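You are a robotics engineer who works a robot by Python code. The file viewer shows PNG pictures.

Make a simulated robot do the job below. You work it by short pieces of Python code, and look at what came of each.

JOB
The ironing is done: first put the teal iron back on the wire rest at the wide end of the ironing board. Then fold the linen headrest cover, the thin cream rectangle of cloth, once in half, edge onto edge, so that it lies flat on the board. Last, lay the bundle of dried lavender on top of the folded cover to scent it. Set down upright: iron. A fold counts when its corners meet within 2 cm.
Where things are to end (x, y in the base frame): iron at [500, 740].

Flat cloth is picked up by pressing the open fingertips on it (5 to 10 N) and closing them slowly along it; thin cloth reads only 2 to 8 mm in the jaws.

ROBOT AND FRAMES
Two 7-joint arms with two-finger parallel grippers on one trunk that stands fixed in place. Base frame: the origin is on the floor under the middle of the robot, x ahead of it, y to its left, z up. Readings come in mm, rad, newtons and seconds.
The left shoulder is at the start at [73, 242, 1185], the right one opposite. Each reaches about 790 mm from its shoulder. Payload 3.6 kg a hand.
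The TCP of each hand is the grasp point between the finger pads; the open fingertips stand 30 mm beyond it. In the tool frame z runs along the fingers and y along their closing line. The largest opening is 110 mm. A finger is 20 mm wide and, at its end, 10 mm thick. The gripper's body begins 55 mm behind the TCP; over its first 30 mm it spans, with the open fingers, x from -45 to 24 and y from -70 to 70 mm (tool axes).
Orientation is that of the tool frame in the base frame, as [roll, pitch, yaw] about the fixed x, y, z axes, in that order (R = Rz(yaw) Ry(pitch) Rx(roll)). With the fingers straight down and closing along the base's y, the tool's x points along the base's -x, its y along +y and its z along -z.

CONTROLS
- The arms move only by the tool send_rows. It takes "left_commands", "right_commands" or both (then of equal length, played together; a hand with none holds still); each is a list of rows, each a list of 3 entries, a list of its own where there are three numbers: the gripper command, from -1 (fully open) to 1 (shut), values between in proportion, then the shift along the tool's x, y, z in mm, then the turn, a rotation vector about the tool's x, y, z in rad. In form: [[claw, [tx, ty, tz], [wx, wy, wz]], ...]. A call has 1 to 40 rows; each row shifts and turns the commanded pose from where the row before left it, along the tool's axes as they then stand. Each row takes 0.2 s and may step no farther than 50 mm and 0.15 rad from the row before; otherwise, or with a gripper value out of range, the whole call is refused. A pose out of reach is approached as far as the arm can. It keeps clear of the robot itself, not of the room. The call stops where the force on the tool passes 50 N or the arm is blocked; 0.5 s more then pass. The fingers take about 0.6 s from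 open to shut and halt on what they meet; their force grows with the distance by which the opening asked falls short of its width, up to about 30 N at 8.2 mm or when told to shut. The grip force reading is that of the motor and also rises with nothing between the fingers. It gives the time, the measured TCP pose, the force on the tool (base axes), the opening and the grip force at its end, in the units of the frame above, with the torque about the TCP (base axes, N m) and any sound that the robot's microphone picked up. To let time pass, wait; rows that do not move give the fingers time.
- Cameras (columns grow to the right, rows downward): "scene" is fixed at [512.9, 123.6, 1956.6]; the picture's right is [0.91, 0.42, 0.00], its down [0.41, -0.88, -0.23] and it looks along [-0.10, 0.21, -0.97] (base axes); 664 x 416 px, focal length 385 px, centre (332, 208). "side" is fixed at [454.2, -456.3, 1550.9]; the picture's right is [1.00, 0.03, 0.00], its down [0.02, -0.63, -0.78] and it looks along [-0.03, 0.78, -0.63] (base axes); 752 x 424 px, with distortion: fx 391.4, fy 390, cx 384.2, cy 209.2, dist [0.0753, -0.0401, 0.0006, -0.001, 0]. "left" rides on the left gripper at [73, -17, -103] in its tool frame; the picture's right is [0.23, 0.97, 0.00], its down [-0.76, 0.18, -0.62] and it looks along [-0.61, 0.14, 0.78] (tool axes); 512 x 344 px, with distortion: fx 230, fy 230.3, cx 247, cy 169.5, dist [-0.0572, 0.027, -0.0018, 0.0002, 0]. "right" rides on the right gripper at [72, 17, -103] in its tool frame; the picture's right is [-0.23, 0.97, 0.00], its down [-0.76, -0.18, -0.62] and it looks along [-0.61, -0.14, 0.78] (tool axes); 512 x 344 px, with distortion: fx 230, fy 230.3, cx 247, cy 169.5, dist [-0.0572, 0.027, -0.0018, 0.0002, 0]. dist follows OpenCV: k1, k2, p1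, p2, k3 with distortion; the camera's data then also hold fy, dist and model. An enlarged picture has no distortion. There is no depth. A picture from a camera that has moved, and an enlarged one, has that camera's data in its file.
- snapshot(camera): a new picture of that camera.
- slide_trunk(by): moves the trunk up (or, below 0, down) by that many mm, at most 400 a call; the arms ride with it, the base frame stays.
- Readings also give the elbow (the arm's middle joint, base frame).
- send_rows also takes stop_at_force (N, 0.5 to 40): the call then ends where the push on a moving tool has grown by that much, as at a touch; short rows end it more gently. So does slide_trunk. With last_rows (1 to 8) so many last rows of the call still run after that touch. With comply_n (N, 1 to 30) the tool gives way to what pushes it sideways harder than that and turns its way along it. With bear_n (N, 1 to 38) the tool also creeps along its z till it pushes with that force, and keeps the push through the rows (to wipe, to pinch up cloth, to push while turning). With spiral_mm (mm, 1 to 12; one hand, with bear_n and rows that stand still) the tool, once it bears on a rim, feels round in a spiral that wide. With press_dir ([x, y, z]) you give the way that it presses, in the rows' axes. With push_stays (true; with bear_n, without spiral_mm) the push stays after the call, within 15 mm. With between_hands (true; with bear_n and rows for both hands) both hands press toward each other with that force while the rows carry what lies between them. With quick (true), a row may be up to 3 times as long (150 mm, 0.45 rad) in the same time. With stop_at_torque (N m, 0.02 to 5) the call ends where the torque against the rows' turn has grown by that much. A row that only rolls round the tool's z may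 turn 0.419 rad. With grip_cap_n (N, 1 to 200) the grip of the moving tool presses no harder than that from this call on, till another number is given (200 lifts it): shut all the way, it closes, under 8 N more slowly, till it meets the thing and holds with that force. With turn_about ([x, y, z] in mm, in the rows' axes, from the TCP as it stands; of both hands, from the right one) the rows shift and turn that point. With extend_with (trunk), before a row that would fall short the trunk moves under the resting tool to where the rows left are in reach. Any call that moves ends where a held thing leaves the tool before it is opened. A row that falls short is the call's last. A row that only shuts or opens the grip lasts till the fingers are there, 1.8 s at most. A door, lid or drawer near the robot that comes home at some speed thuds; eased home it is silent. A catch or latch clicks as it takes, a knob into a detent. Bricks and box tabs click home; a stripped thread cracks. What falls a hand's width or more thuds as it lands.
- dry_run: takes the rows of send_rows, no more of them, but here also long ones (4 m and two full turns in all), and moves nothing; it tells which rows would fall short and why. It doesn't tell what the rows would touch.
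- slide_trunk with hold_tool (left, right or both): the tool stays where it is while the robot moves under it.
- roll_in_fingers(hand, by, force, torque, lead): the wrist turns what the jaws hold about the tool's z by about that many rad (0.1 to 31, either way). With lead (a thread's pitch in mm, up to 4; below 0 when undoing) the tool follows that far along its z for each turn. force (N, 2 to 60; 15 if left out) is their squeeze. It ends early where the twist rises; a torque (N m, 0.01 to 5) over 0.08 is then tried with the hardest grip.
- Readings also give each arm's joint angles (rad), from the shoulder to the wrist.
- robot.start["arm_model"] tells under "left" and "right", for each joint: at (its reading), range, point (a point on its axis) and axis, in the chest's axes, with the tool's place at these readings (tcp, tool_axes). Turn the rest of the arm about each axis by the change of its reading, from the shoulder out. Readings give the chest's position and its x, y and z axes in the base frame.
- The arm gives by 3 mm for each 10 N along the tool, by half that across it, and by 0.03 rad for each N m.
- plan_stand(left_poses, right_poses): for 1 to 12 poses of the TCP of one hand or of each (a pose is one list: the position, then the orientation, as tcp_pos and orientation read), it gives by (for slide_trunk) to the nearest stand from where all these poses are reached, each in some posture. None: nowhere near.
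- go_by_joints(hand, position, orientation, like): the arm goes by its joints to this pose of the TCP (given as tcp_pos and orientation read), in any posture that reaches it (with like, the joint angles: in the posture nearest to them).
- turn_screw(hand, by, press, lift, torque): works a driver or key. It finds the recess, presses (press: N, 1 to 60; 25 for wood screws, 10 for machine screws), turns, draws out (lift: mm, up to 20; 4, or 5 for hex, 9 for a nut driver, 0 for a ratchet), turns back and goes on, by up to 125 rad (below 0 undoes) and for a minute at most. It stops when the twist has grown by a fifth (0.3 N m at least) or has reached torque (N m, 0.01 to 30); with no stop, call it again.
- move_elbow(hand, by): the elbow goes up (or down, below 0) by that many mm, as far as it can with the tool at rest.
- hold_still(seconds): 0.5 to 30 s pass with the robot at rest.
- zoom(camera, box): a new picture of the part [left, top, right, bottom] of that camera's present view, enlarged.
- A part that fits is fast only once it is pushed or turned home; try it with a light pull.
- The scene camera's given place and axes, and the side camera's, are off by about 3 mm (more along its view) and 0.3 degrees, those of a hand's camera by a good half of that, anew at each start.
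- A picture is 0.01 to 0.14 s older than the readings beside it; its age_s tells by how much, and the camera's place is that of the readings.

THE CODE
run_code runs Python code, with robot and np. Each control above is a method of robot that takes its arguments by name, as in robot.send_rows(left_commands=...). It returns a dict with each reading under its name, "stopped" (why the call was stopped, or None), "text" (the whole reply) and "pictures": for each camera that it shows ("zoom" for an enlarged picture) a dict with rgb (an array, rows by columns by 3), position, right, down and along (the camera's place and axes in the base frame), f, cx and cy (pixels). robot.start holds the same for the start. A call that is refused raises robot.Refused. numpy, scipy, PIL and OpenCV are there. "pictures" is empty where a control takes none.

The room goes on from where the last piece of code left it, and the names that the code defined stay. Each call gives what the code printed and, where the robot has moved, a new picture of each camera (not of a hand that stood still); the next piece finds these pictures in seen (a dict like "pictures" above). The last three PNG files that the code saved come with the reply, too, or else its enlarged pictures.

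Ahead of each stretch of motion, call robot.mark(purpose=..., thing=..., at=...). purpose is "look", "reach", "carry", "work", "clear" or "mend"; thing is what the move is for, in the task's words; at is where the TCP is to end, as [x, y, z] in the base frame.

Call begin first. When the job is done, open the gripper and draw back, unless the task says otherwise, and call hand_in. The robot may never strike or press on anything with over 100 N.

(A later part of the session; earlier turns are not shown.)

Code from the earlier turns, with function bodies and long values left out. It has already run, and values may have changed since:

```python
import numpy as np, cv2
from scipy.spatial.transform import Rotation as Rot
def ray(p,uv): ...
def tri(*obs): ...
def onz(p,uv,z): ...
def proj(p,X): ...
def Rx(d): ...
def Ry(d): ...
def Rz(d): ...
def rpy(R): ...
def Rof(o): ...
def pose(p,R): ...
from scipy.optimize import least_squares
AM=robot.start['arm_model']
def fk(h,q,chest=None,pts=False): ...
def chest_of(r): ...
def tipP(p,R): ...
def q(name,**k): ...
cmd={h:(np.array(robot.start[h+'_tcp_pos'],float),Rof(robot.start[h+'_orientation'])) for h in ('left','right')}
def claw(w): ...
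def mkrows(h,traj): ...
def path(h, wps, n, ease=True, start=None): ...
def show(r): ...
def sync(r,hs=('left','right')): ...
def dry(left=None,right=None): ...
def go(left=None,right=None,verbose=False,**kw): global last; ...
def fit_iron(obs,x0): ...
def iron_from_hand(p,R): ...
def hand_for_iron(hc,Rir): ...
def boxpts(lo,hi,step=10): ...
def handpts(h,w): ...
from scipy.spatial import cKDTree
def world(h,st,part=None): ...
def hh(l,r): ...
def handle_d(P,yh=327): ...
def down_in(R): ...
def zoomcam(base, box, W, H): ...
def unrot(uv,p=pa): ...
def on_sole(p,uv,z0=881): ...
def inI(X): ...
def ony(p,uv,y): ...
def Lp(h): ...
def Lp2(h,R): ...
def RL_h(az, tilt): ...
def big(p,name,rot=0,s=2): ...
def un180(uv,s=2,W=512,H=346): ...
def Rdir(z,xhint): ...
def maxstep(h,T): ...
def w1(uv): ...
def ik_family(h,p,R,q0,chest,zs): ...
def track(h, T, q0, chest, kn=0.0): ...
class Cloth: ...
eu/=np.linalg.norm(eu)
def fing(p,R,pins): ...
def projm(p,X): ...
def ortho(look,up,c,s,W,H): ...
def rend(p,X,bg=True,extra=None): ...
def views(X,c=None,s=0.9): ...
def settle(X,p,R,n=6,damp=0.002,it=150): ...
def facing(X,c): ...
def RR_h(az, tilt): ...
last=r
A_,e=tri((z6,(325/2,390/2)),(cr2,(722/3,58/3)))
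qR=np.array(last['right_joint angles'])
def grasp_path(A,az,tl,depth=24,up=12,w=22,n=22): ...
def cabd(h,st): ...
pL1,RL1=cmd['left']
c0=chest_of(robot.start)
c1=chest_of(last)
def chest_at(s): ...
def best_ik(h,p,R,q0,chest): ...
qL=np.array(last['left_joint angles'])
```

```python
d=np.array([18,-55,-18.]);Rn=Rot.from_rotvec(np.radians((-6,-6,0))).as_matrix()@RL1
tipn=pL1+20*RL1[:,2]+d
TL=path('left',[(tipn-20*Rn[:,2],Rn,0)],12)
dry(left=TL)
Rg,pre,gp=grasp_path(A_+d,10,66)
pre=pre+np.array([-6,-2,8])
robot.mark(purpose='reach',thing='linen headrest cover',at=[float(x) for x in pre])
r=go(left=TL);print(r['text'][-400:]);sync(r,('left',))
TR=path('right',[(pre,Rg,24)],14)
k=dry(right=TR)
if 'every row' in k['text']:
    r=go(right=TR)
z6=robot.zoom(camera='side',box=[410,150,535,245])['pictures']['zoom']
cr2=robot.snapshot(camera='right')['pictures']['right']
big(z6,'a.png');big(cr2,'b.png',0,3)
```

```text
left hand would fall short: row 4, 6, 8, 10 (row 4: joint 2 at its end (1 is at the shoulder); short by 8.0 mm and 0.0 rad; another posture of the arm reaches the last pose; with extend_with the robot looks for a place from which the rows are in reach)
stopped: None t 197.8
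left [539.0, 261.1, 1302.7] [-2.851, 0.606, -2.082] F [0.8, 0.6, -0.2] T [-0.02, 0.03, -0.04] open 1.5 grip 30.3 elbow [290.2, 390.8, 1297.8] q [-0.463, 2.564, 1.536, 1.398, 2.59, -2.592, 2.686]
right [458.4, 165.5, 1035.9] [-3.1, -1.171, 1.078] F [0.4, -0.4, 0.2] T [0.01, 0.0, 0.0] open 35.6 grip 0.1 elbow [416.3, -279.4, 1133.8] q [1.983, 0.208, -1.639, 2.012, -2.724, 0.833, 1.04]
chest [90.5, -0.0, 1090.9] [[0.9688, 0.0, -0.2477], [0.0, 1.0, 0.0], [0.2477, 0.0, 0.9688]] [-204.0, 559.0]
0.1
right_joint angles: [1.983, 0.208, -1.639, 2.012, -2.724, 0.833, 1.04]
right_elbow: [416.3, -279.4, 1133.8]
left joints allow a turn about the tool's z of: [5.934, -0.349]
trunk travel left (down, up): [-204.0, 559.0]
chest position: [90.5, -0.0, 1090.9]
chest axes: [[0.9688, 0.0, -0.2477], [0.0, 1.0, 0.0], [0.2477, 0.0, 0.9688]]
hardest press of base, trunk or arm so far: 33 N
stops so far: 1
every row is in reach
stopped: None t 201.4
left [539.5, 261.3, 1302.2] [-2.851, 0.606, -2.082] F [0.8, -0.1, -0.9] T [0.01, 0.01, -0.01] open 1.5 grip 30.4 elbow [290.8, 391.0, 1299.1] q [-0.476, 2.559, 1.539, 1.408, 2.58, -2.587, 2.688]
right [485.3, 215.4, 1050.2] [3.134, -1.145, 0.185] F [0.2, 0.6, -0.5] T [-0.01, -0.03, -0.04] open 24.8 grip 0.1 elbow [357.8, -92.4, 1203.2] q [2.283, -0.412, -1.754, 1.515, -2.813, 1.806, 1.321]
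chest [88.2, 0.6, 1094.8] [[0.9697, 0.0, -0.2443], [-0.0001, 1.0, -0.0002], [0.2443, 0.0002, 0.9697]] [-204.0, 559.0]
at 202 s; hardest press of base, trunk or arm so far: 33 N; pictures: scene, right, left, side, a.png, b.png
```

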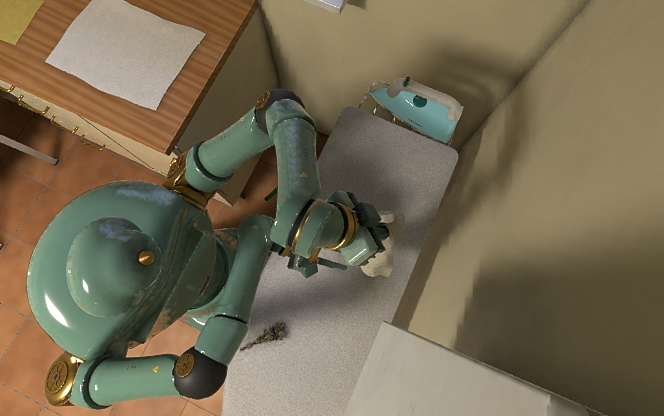

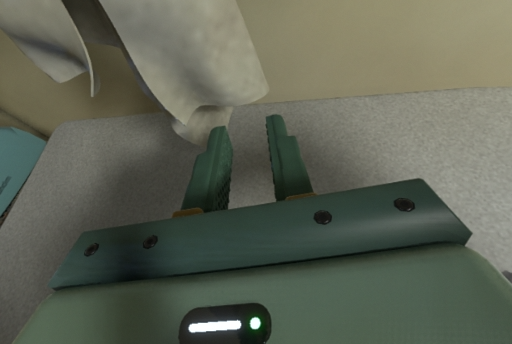

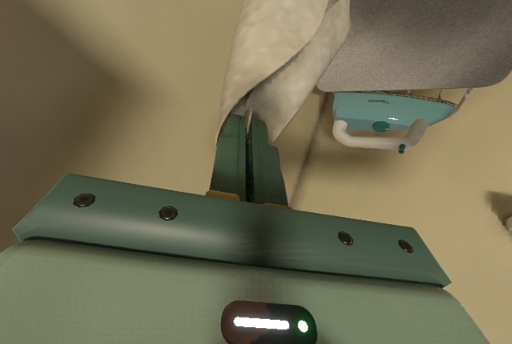

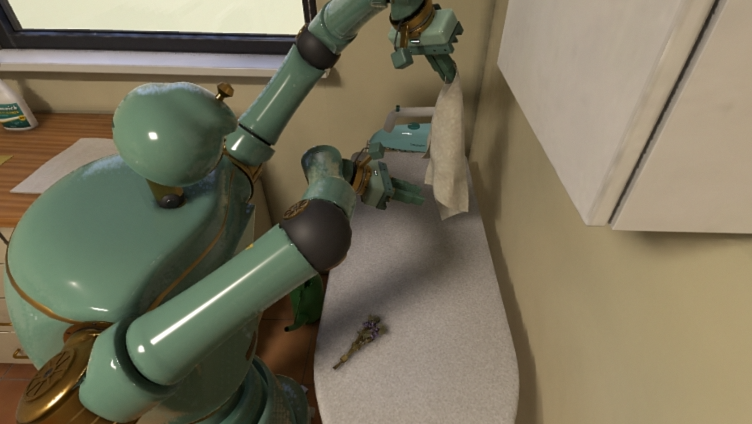

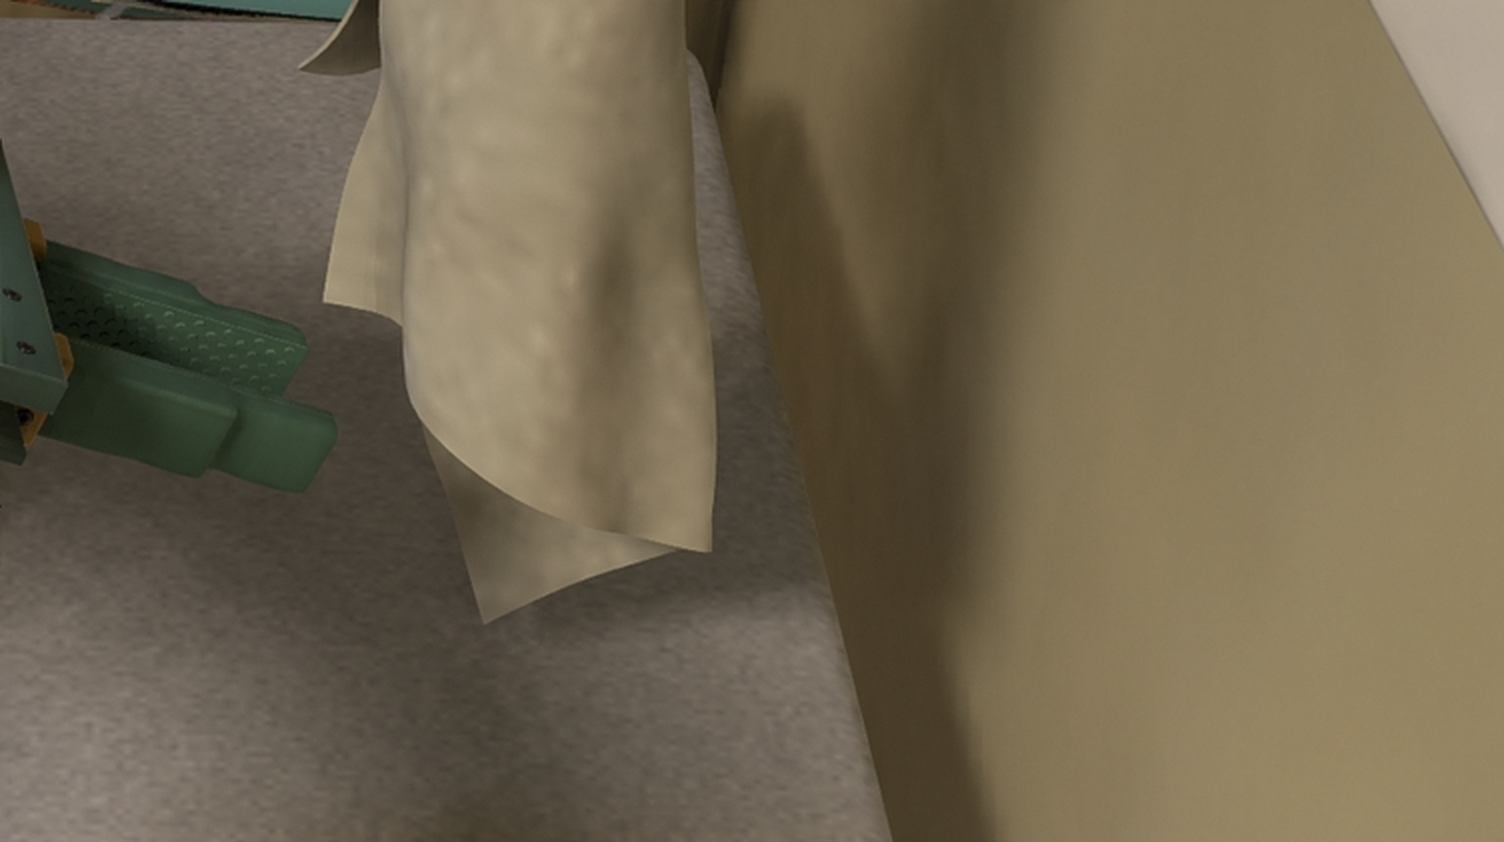

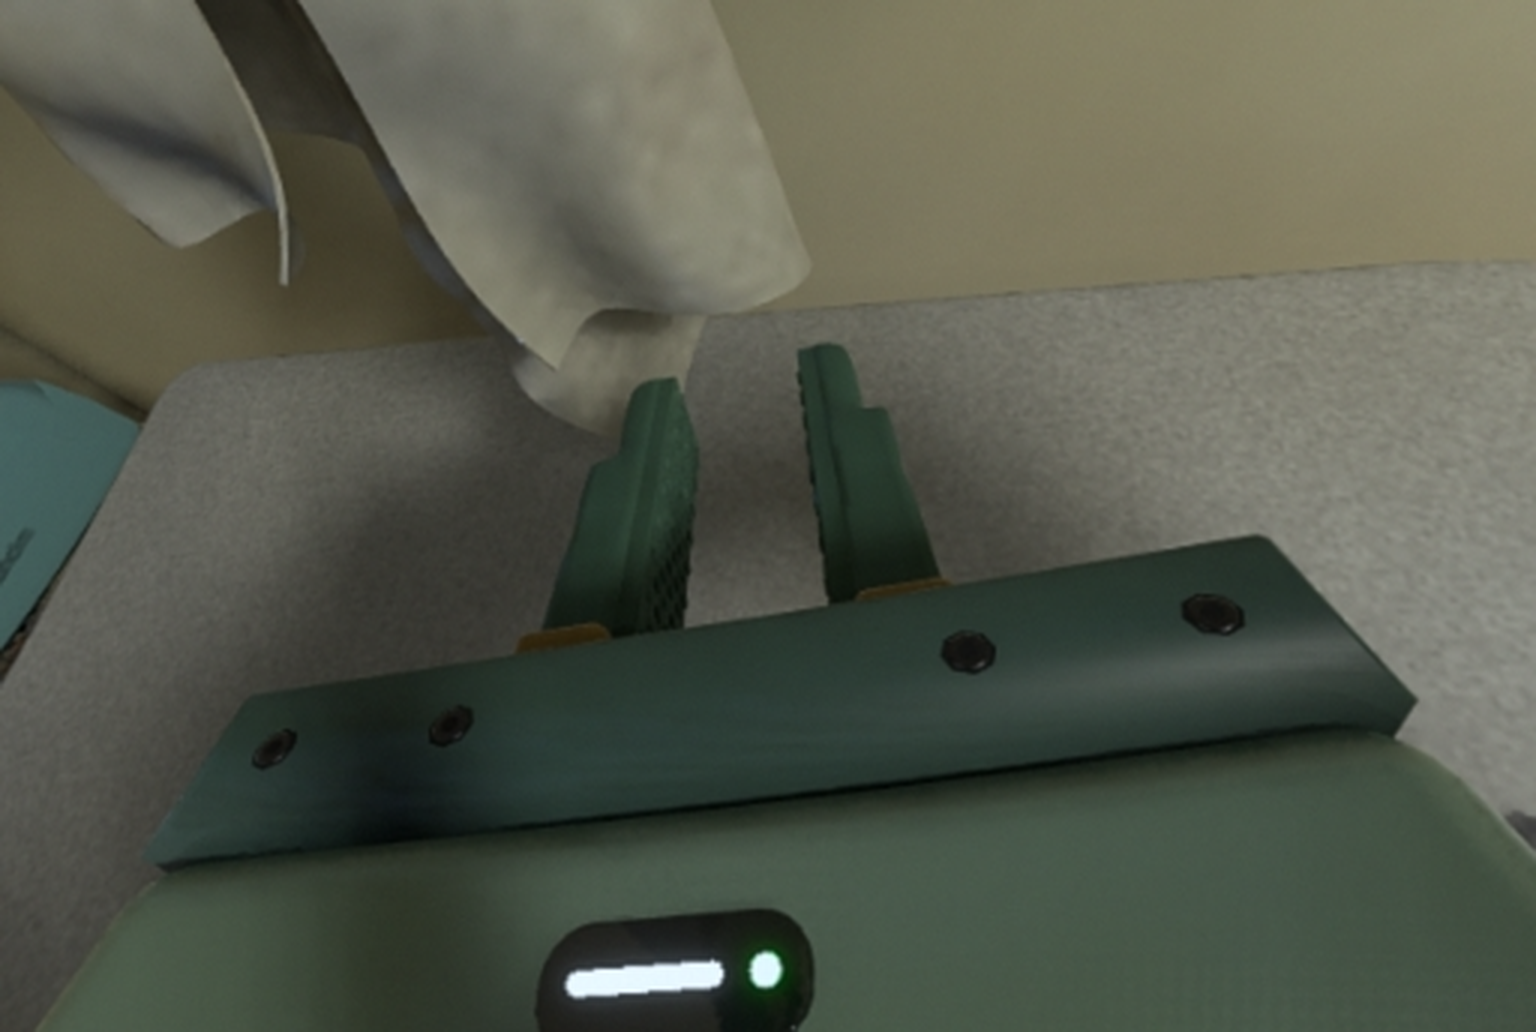

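```python
sync(last)
A_,e=tri((z6,(324/2,302/2)),(cr2,(558/3,369/3)));print('A',A_,e)
print('C',tri((z6,(298/2,69/2)),(cr2,(284/3,285/3))))
def match(pa,uva,pb,poly):
    # 3D point on the ray of uva (picture pa) that projects onto the polyline in picture pb
    o,d=ray(pa,uva);ts=np.linspace(80,350,541);P=o+ts[:,None]*d
    poly=np.array(poly,float);pp=np.vstack([np.linspace(poly[i],poly[i+1],40) for i in range(len(poly)-1)])
    dist=cKDTree(pp).query(np.array([proj(pb,x) for x in P]))[0];i=dist.argmin();return P[i].round(0),dist[i].round(1)
bot=np.array([(324,302),(360,309),(385,317),(403,330),(405,370),(420,420),(470,470),(530,508)])/2
for uv in ((570,340),(585,318),(610,309),(650,311),(700,315)): print('bottom',match(cr2,np.array(uv)/3,z6,bot))
lng=np.array([(324,302),(335,230),(350,165),(370,120),(382,80)])/2
for uv in ((520,342),(480,302),(440,252),(400,185)): print('long',match(cr2,np.array(uv)/3,z6,lng))
for az,tl in ((15,62),(18,66),(20,62),(22,66),(25,66),(25,70),(28,68)):
    Rg,pre,gp=grasp_path(A_,az,tl,depth=24)
    pre=gp+(pre-gp)*0.75
    TR=path('right',[(pre,Rg,24)],8);TR+=path('right',[(gp,Rg,24)],6,start=TR[-1])
    k=robot.dry_run(right_commands=mkrows('right',TR));print('    ',az,tl,gp,k['text'][:120].replace('\n',' '))
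```

```text
A [ 517.9  262.6 1041.9] [0.1 0.1]
C (array([ 509.9,  299.8, 1084.6]), array([2.6, 2.6]))
bottom (array([ 528.,  263., 1039.]), np.float64(0.0))
bottom (array([ 533.,  259., 1041.]), np.float64(1.6))
bottom (array([ 528.,  249., 1049.]), np.float64(0.1))
bottom (array([ 538.,  245., 1037.]), np.float64(0.2))
bottom (array([ 540.,  234., 1031.]), np.float64(0.3))
long (array([ 519.,  268., 1050.]), np.float64(0.3))
long (array([ 520.,  272., 1062.]), np.float64(0.3))
long (array([ 523.,  274., 1075.]), np.float64(0.2))
long (array([ 526.,  275., 1087.]), np.float64(0.2))
     15 62 [ 515.4  262.  1064. ] right hand would fall short: row 4, 6, 8, 14 (row 4: joint 2, 5 at its end (1 is at the shoulder); short by 8.0 mm and 0
     18 66 [ 514.6  261.6 1062.1] right hand would fall short: row 6, 12 (row 6: joint 2, 5 at its end (1 is at the shoulder); short by 8.0 mm and 0.017 r
     20 62 [ 515.5  261.8 1064. ] right hand would fall short: row 12 (row 12: joint 2, 5 at its end (1 is at the shoulder); short by 8.0 mm and 0.0 rad; 
     22 66 [ 514.7  261.4 1062.1] every row is in reach
     25 66 [ 514.8  261.2 1062.1] every row is in reach
     25 70 [ 514.1  260.9 1060.1] every row is in reach
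     28 68 [ 514.5  260.8 1061.1] every row is in reach
at 202 s; hardest press of base, trunk or arm so far: 33 N; pictures: scene, side
```

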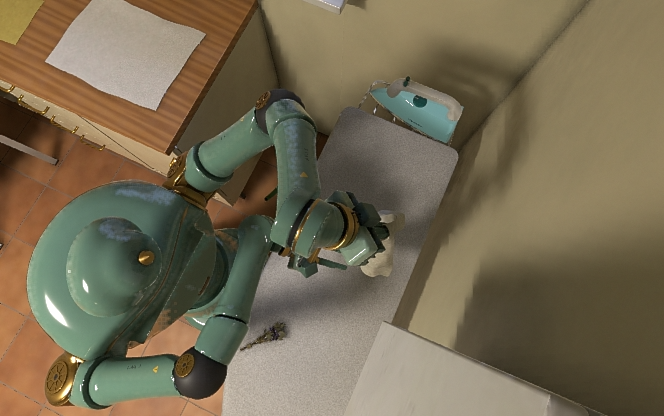

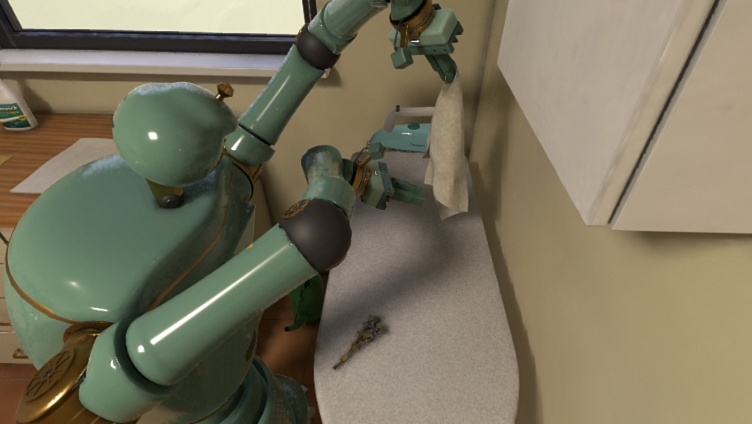

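```python
az,tl=24,69
Rg=RR_h(az,tl);f=np.array([np.cos(np.radians(az)),np.sin(np.radians(az)),0]);l=np.array([-f[1],f[0],0])
E=np.array([520,269.5,1057.])
gp=tipP(E-2*l+20*Rg[:,2],Rg);pre=tipP(E-2*l-18*Rg[:,2],Rg)
TR=path('right',[(pre,Rg,27)],8);TR+=path('right',[(gp,Rg,27)],6,start=TR[-1])
k=dry(right=TR)
if 'every row' in k['text']:
    robot.mark(purpose='reach',thing='linen headrest cover',at=[float(x) for x in gp])
    r=go(right=TR)
z6=robot.zoom(camera='side',box=[405,155,485,215])['pictures']['zoom']
z7=robot.zoom(camera='right',box=[170,60,350,180])['pictures']['zoom']
big(z6,'a.png');big(z7,'b.png',0,3)
```

```text
every row is in reach
stopped: None t 205.6
left [539.2, 261.8, 1302.4] [-2.851, 0.606, -2.082] F [0.3, 0.5, -0.3] T [0.02, 0.08, -0.05] open 1.5 grip 29.8 elbow [291.0, 387.0, 1294.7] q [-0.463, 2.562, 1.536, 1.4, 2.59, -2.592, 2.686]
right [513.7, 263.3, 1060.6] [3.14, -1.21, 0.416] F [-0.6, -0.1, 0.2] T [0.0, 0.02, 0.03] open 26.5 grip 0.0 elbow [361.5, -89.8, 1192.6] q [2.244, -0.41, -1.766, 1.395, -2.801, 1.442, 1.321]
chest [90.0, -0.1, 1090.4] [[0.969, 0.0, -0.2472], [0.0, 1.0, -0.0002], [0.2472, 0.0002, 0.969]] [-204.0, 559.0]
at 206 s; hardest press of base, trunk or arm so far: 33 N; pictures: scene, right, side, a.png, b.png
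```

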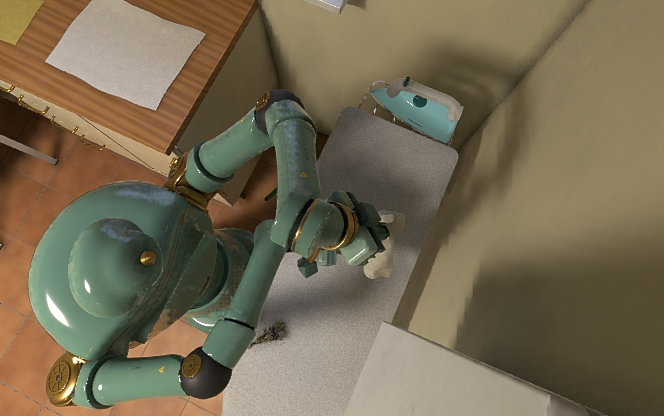

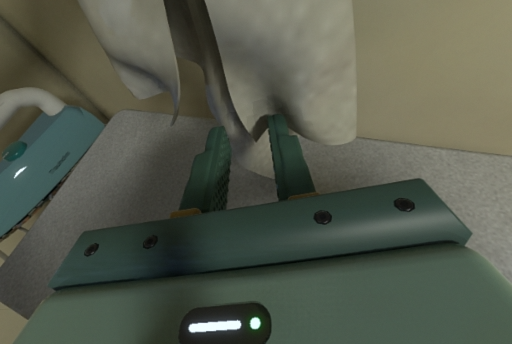

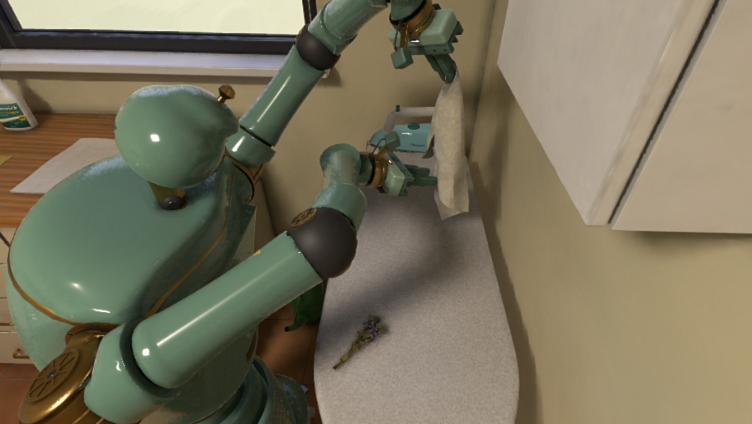

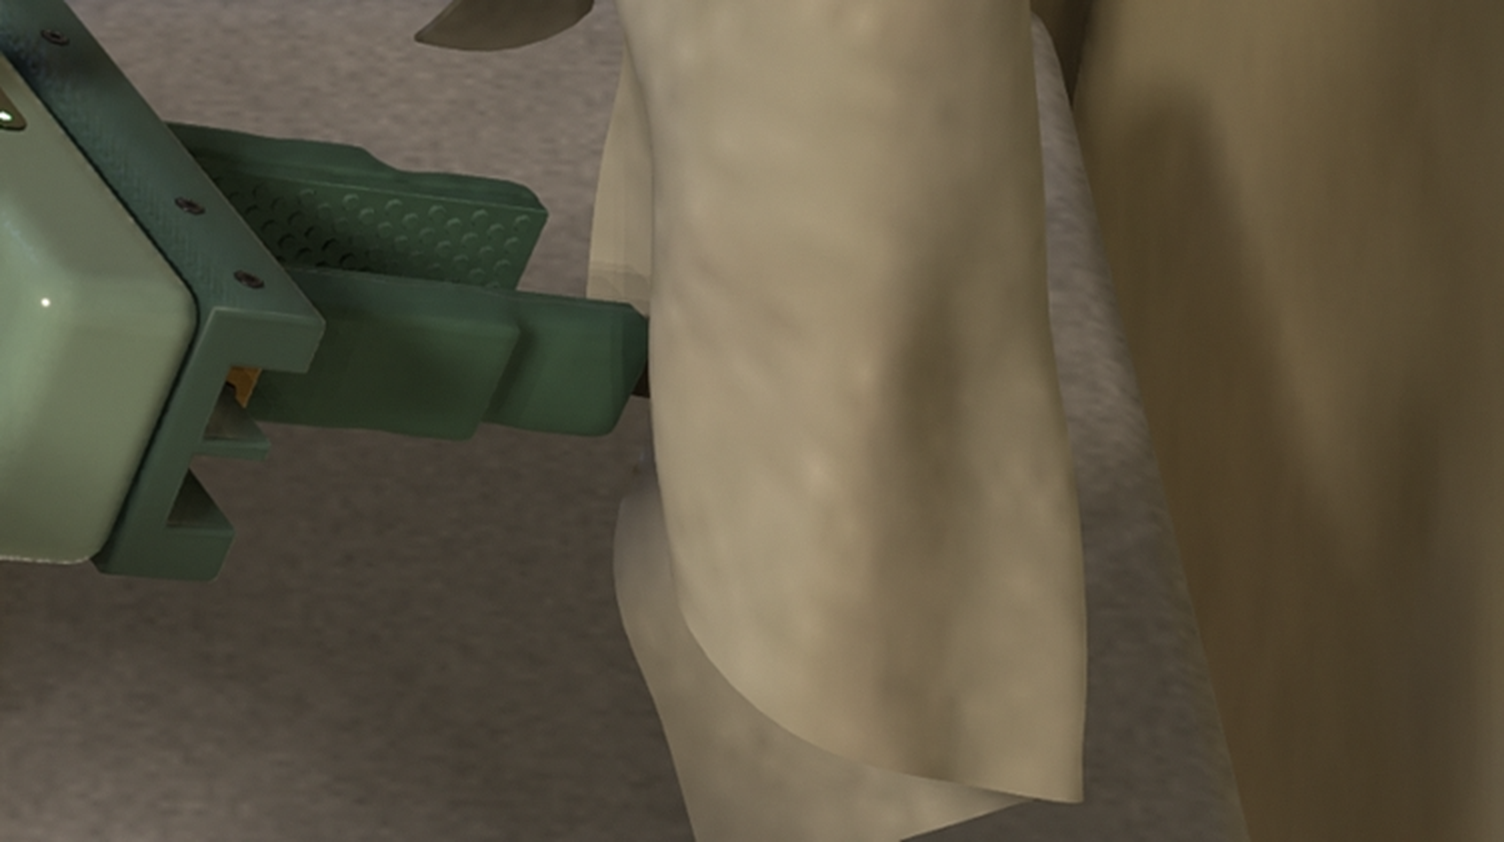

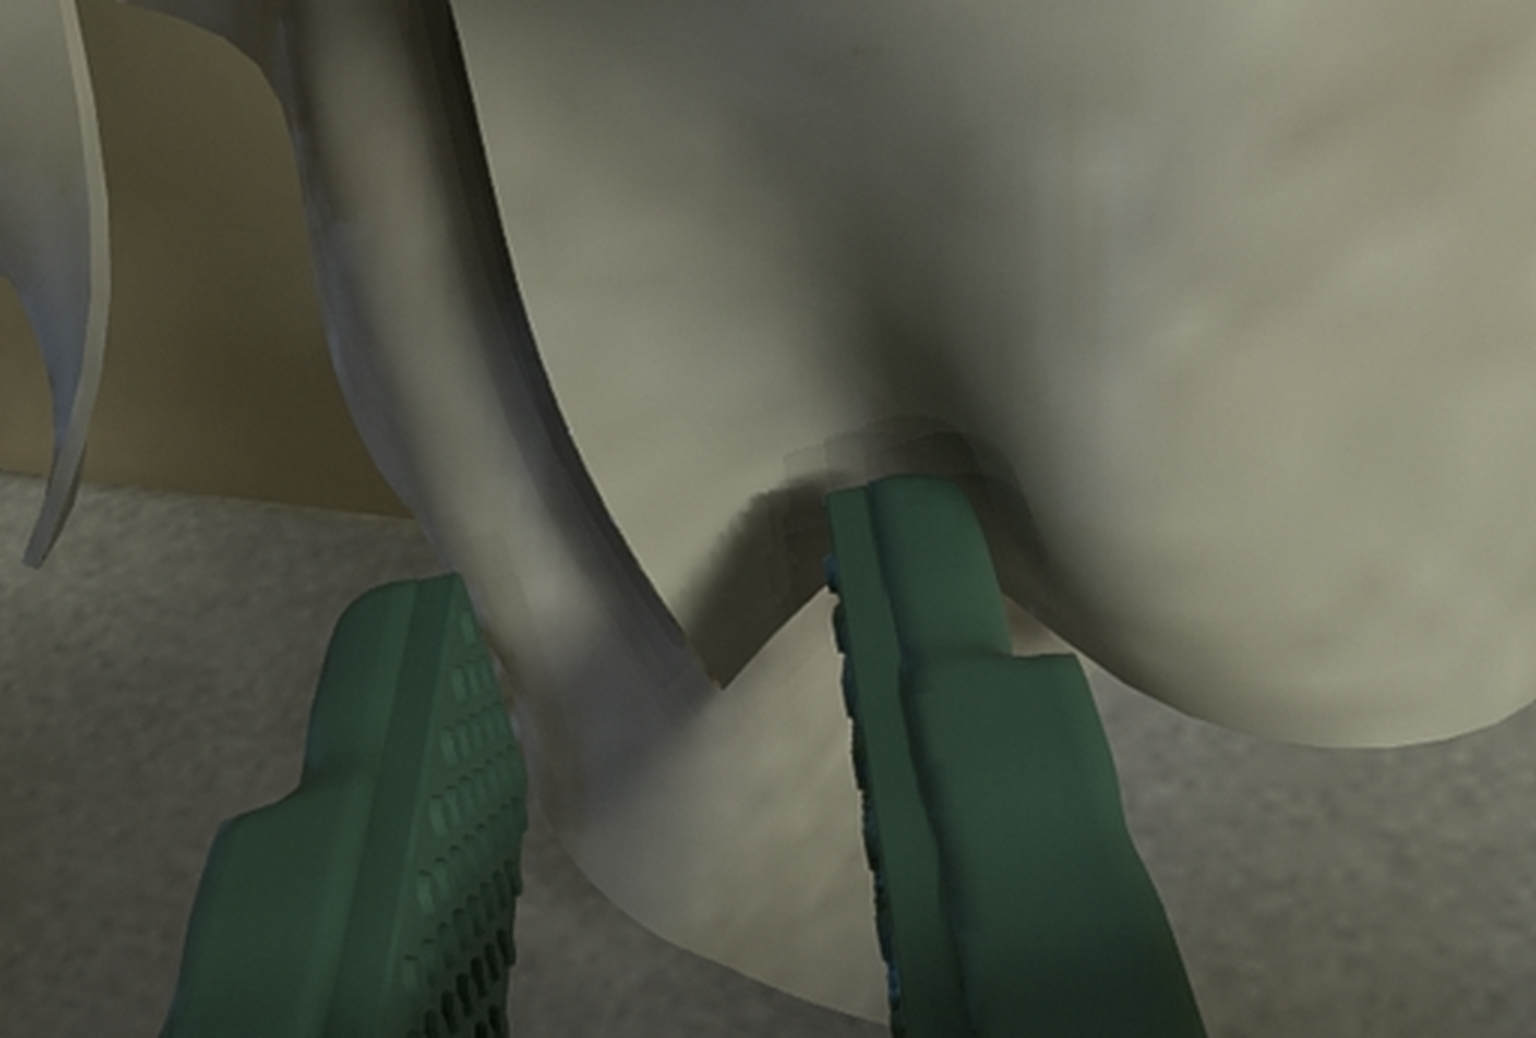

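```python
pR,RRm=np.array(last['right_tcp_pos']),Rof(last['right_orientation'])
lng=np.array([(586,380),(588,295),(593,230),(602,170),(615,110),(625,60)])/2
for uv in ((722,688),(660,590),(600,490),(550,390),(510,260),(480,130)):
    P,e=match(z7,np.array(uv)/3,z6,lng);print(uv,P,e,'tool',(RRm.T@(P-pR)).round(1))
for y in (13.3,-13.3):
    P=pR+RRm@np.array([10,y,30]);print(y,proj(z6,P)*2,proj(z7,P)*3)
for uv in ((722,688),(770,635),(825,585),(1005,595),(1100,675)):
    o,d=ray(z7,np.array(uv)/3);o=RRm.T@(o-pR);d=RRm.T@d
    print(uv,[(o+d*(x-o[0])/d[0]).round(0).tolist() for x in (-4,-8,-12)])
```

```text
(722, 688) [ 540.  270. 1044.] 0.4 tool [-6.1  4.5 30.9]
(660, 590) [ 539.  273. 1056.] 0.2 tool [ 5.2  1.3 26.9]
(600, 490) [ 539.  275. 1067.] 0.5 tool [15.8 -0.5 23.8]
(550, 390) [ 540.  277. 1076.] 0.3 tool [24.9 -1.9 22.2]
(510, 260) [ 540.  277. 1086.] 0.4 tool [34.2 -1.9 18.7]
(480, 130) [ 541.  277. 1095.] 0.1 tool [43.  -1.5 16.4]
13.3 [650.3 317.2] [801.9 484.9]
-13.3 [573.  230.5] [460.2 557.2]
(722, 688) [[-4.0, 4.0, 27.0], [-8.0, 4.0, 34.0], [-12.0, 3.0, 40.0]]
(770, 635) [[-4.0, 8.0, 34.0], [-8.0, 8.0, 41.0], [-12.0, 7.0, 48.0]]
(825, 585) [[-4.0, 13.0, 40.0], [-8.0, 13.0, 47.0], [-12.0, 13.0, 55.0]]
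(1005, 595) [[-4.0, 27.0, 32.0], [-8.0, 28.0, 39.0], [-12.0, 28.0, 46.0]]
(1100, 675) [[-4.0, 32.0, 18.0], [-8.0, 33.0, 25.0], [-12.0, 34.0, 31.0]]
at 206 s; hardest press of base, trunk or arm so far: 33 N; pictures: none, as the robot has not moved
```

```python
pc,Rc=cmd['right']
# roll so that the finger's upper side moves to -y of the tool (toward the flap's lean)
Rn=Rc@Rz(-12)
print(Rc.T@Rn[:,0])
tip=pc+30*Rc[:,2]
p1=tipP(tip-12*f+[0,0,2],Rn)
p2=tipP(tip+20*f+[0,0,4]-1*l,Rn)
TR=path('right',[(p1,Rn,18)],4);TR+=path('right',[(p2,Rn,18)],7,start=TR[-1])
k=dry(right=TR)
if 'every row' not in k['text']:
    for a2 in (3,6,9):
        Rn2=Rz(a2)@Rn
        p1=tipP(tip-12*f+[0,0,2],Rn2);p2=tipP(tip+20*f+[0,0,4]-1*l,Rn2)
        T=path('right',[(p1,Rn2,18)],4);T+=path('right',[(p2,Rn2,18)],7,start=T[-1]);dry(right=T)
else:
    r=go(right=TR)
    z6=robot.zoom(camera='side',box=[410,150,490,210])['pictures']['zoom']
    z7=robot.zoom(camera='right',box=[170,60,350,180])['pictures']['zoom']
    big(z6,'a.png');big(z7,'b.png',0,3)
```

```text
[ 1.  -0.2 -0. ]
every row is in reach
stopped: None t 209.0
left [539.7, 262.0, 1302.0] [-2.851, 0.606, -2.082] F [-0.3, 0.2, 0.1] T [0.02, 0.0, 0.0] open 1.5 grip 30.6 elbow [289.7, 388.2, 1294.2] q [-0.463, 2.562, 1.536, 1.398, 2.59, -2.592, 2.686]
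right [530.3, 269.1, 1066.0] [2.648, -1.151, 0.955] F [0.2, -0.1, -0.6] T [-0.03, 0.02, 0.01] open 18.0 grip 0.1 elbow [368.3, -92.7, 1176.1] q [2.159, -0.412, -1.707, 1.307, -2.845, 1.429, 1.0]
chest [90.5, 0.0, 1089.9] [[0.9687, -0.0001, -0.2481], [0.0, 1.0, -0.0002], [0.2481, 0.0002, 0.9687]] [-204.0, 559.0]
at 209 s; hardest press of base, trunk or arm so far: 33 N; pictures: scene, right, side, a.png, b.png
```

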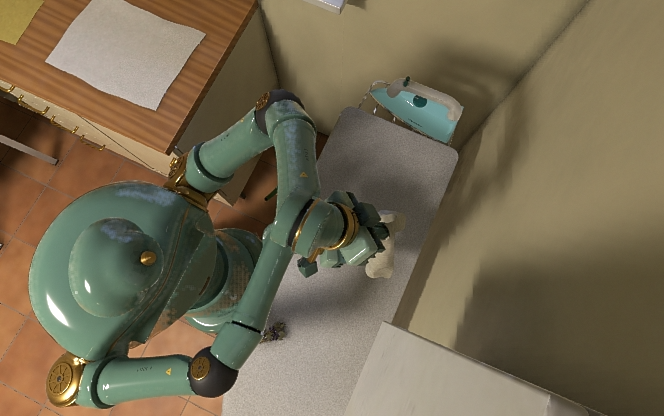

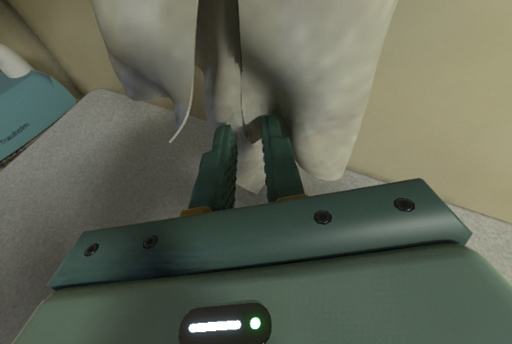

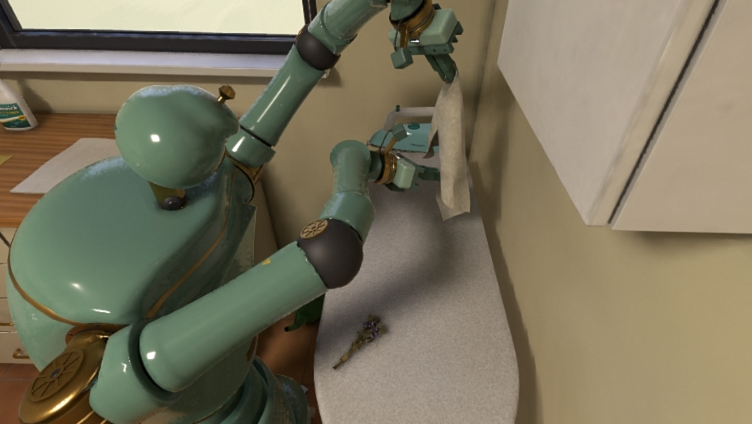

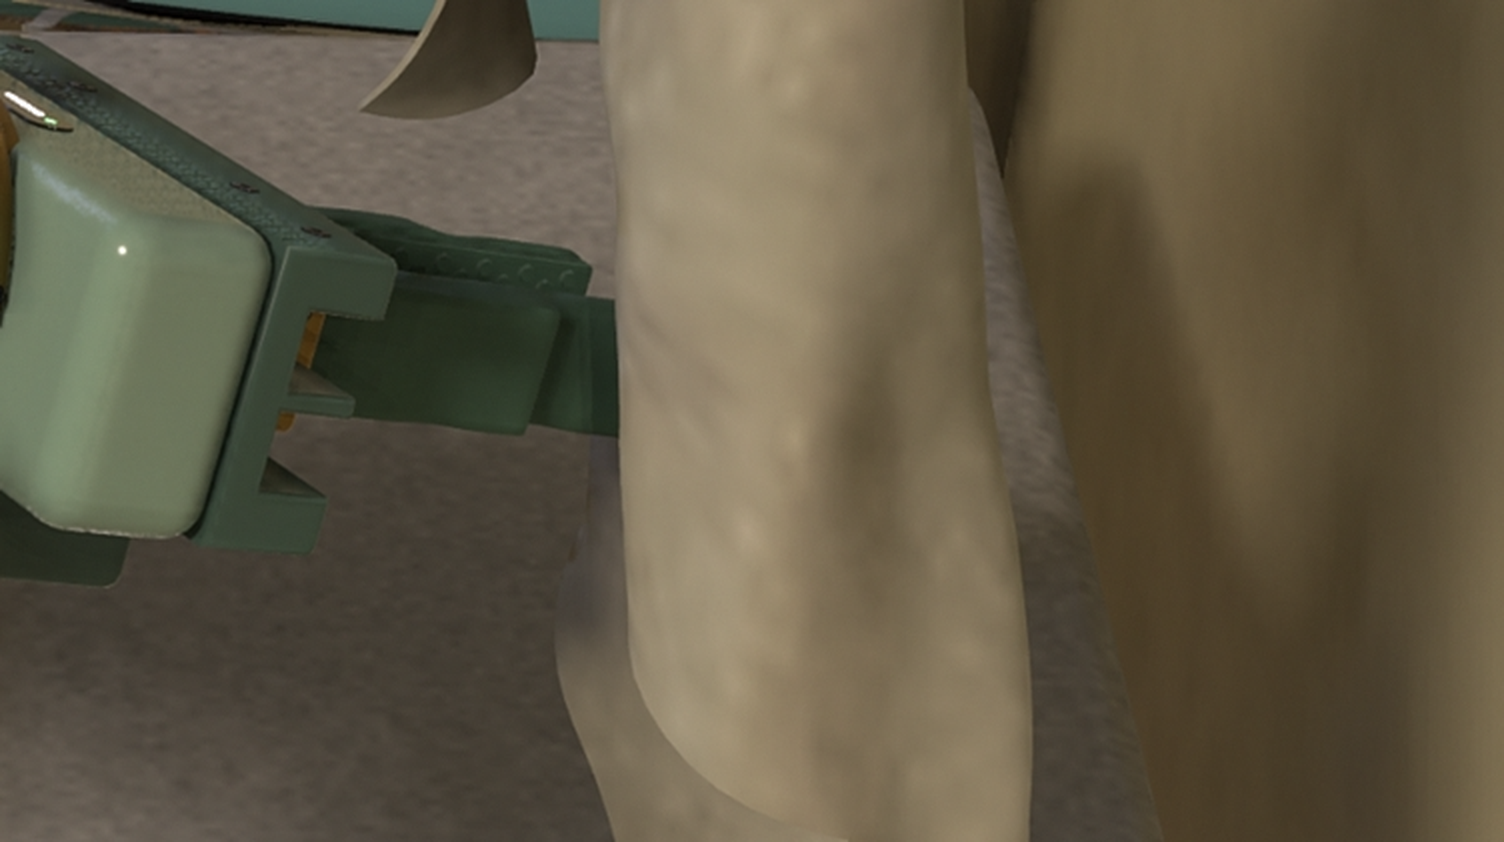

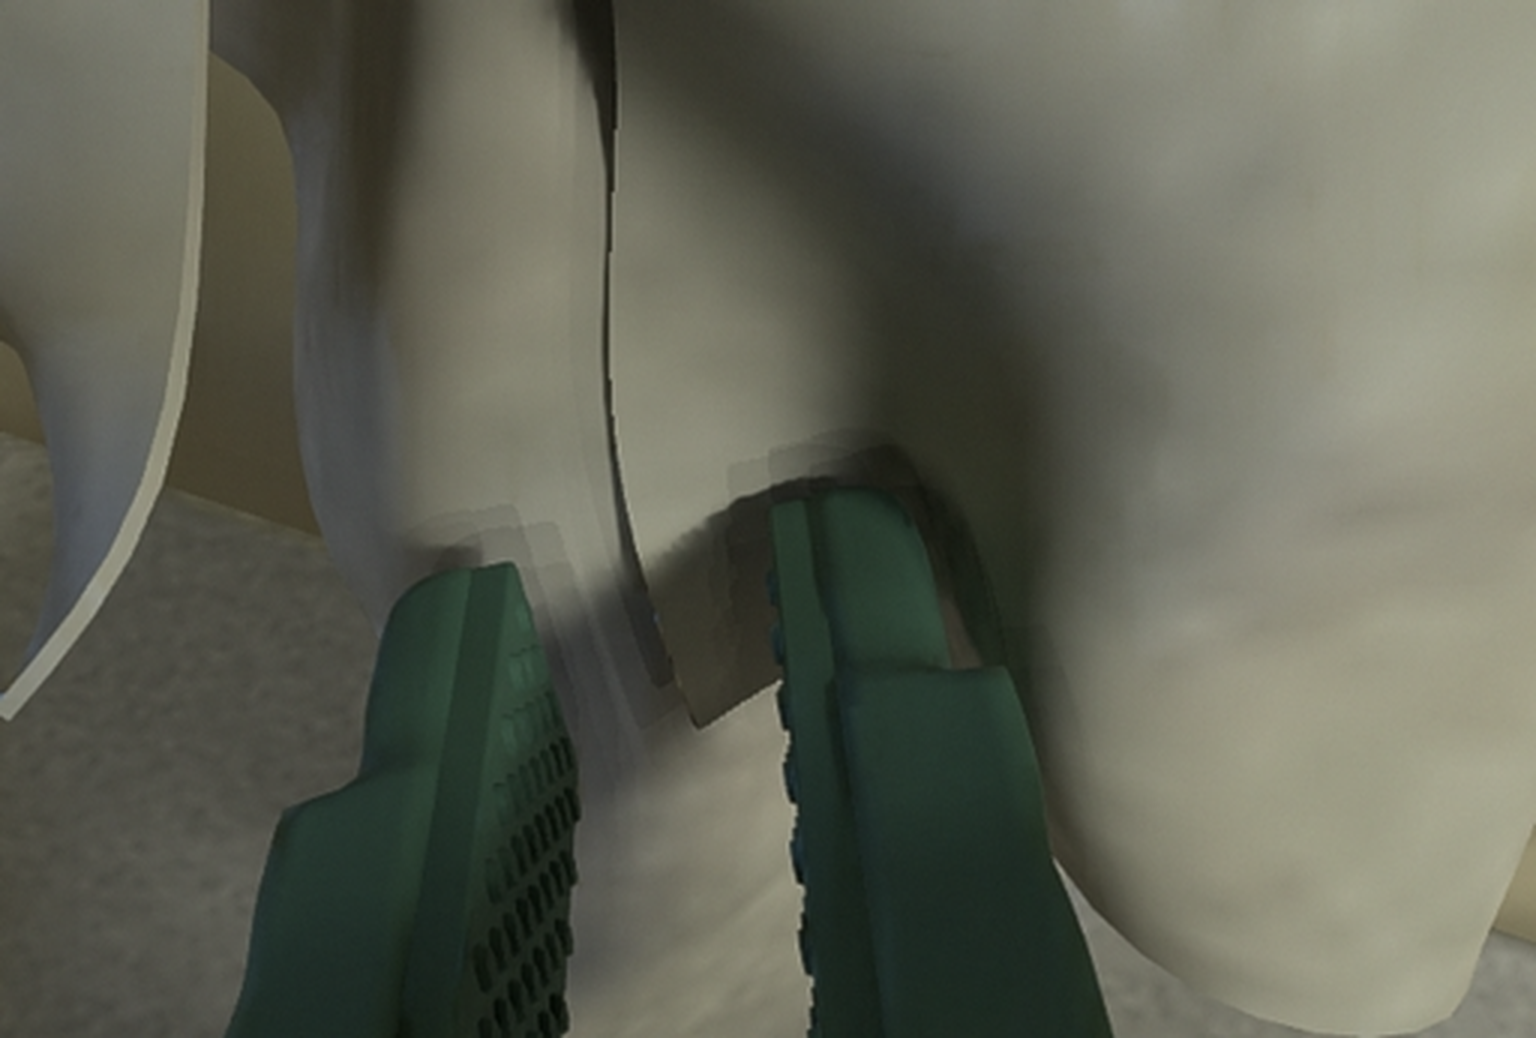

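```python
zs2=robot.zoom(camera='side',box=[400,120,480,180])['pictures']['zoom']
zr2=robot.zoom(camera='right',box=[80,0,300,160])['pictures']['zoom']
big(zs2,'a.png');big(zr2,'b.png',0,3)
print(tri((z6,(360/2,112/2)),(z7,(5/3,715/3))))
sh_=np.array([(360,112),(400,70),(425,35),(440,0)])/2
for uv in ((60,640),(120,550),(160,460),(185,330)): print(match(z7,np.array(uv)/3,z6,sh_))
```

```text
(array([ 512.7,  299.8, 1087.1]), array([0.2, 0.2]))
(array([ 515.,  296., 1093.]), np.float64(0.1))
(array([ 517.,  292., 1099.]), np.float64(0.1))
(array([ 519.,  289., 1104.]), np.float64(0.1))
(array([ 522.,  287., 1111.]), np.float64(0.1))
at 209 s; hardest press of base, trunk or arm so far: 33 N; pictures: a.png, b.png
```

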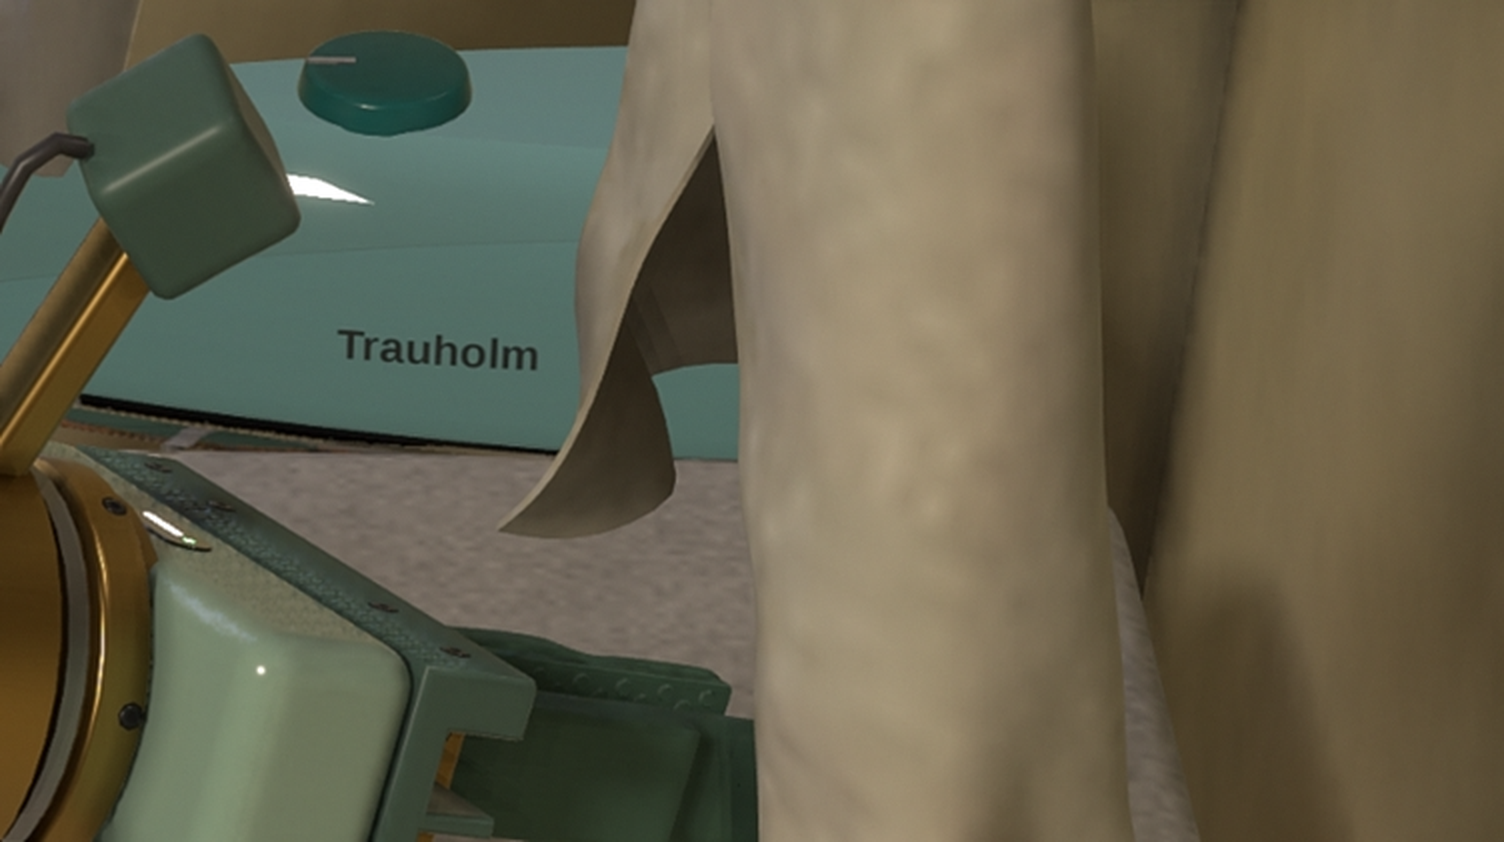

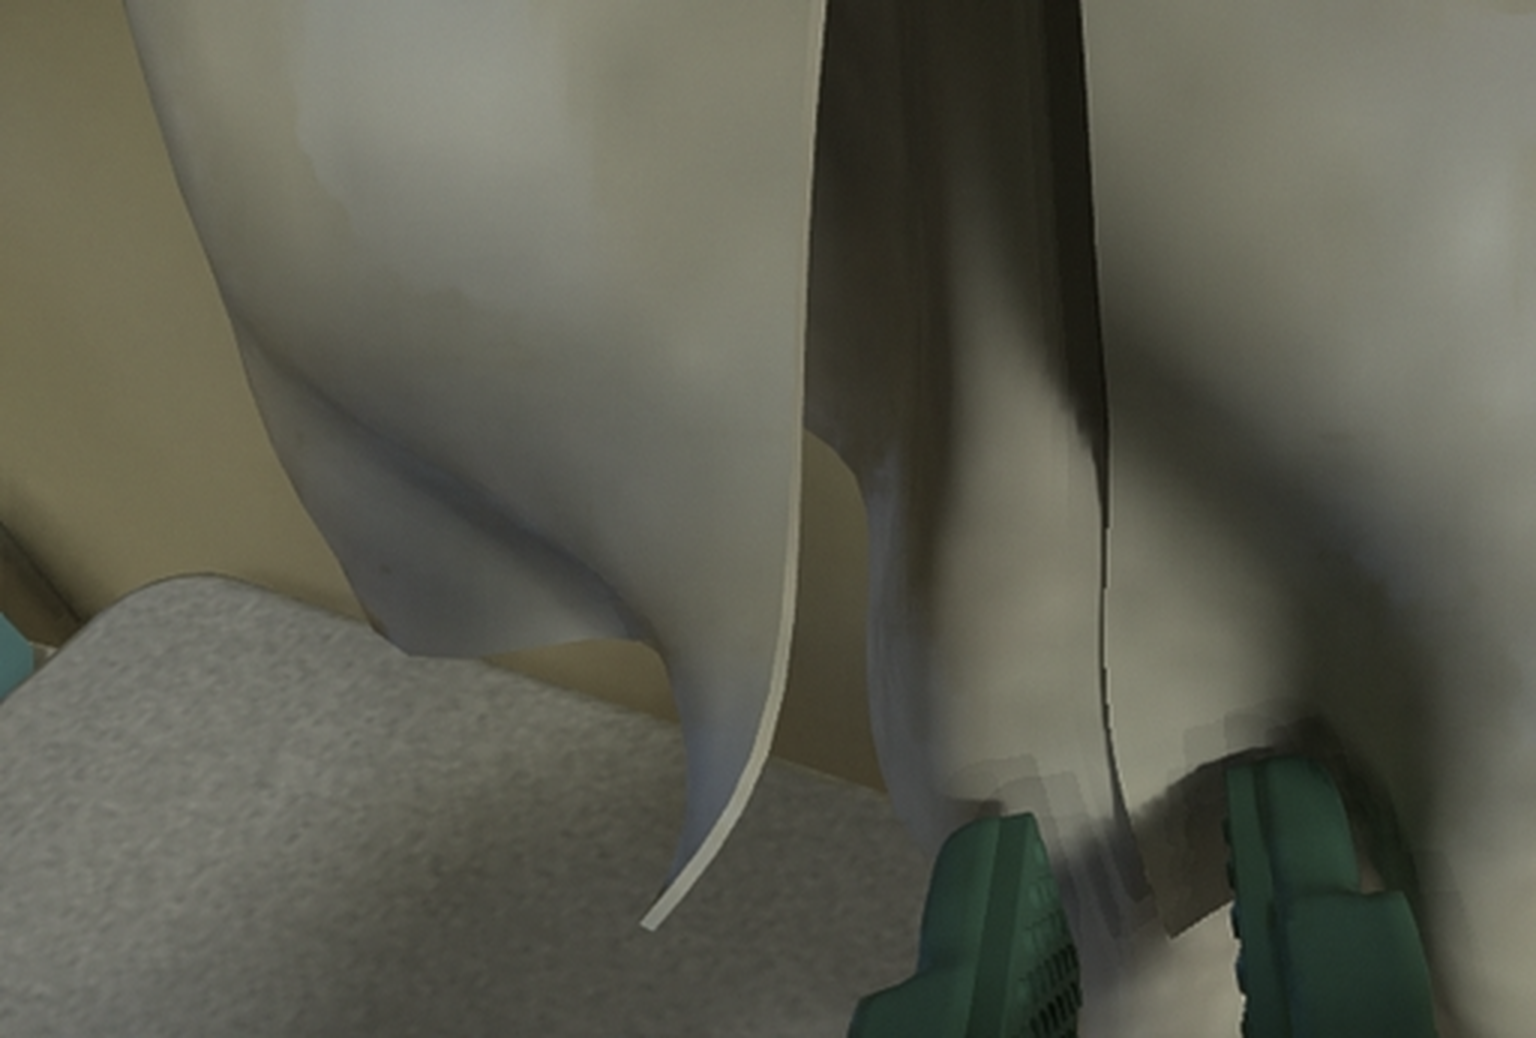

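```python
bt=np.array([(500,530),(530,537),(560,538),(600,532),(630,522),(660,505),(674,485),(673,440),(652,378)])/2
for uv in ((665,890),(681,850),(688,790),(686,730),(670,670),(645,642),(560,645),(420,655)): print('bottom',match(zr2,np.array(uv)/3,zs2,bt))
se=np.array([(500,530),(545,480),(580,420),(610,350),(640,260),(680,185),(715,125)])/2
for uv in ((720,830),(765,740),(790,600),(800,400),(810,200),(820,10)): print('short',match(zr2,np.array(uv)/3,zs2,se))
```

```text
bottom (array([ 517.,  302., 1085.]), np.float64(0.2))
bottom (array([ 522.,  304., 1083.]), np.float64(0.2))
bottom (array([ 528.,  308., 1082.]), np.float64(0.2))
bottom (array([ 535.,  313., 1081.]), np.float64(0.3))
bottom (array([ 540.,  317., 1082.]), np.float64(0.1))
bottom (array([ 542.,  321., 1082.]), np.float64(0.1))
bottom (array([ 544.,  335., 1075.]), np.float64(0.2))
bottom (array([ 547.,  361., 1062.]), np.float64(0.2))
short (array([ 516.,  293., 1097.]), np.float64(0.2))
short (array([ 519.,  289., 1104.]), np.float64(0.5))
short (array([ 522.,  286., 1114.]), np.float64(0.4))
short (array([ 525.,  285., 1125.]), np.float64(0.5))
short (array([ 528.,  283., 1134.]), np.float64(0.6))
short (array([ 529.,  282., 1142.]), np.float64(0.7))
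at 209 s; hardest press of base, trunk or arm so far: 33 N; pictures: none, as the robot has not moved
```

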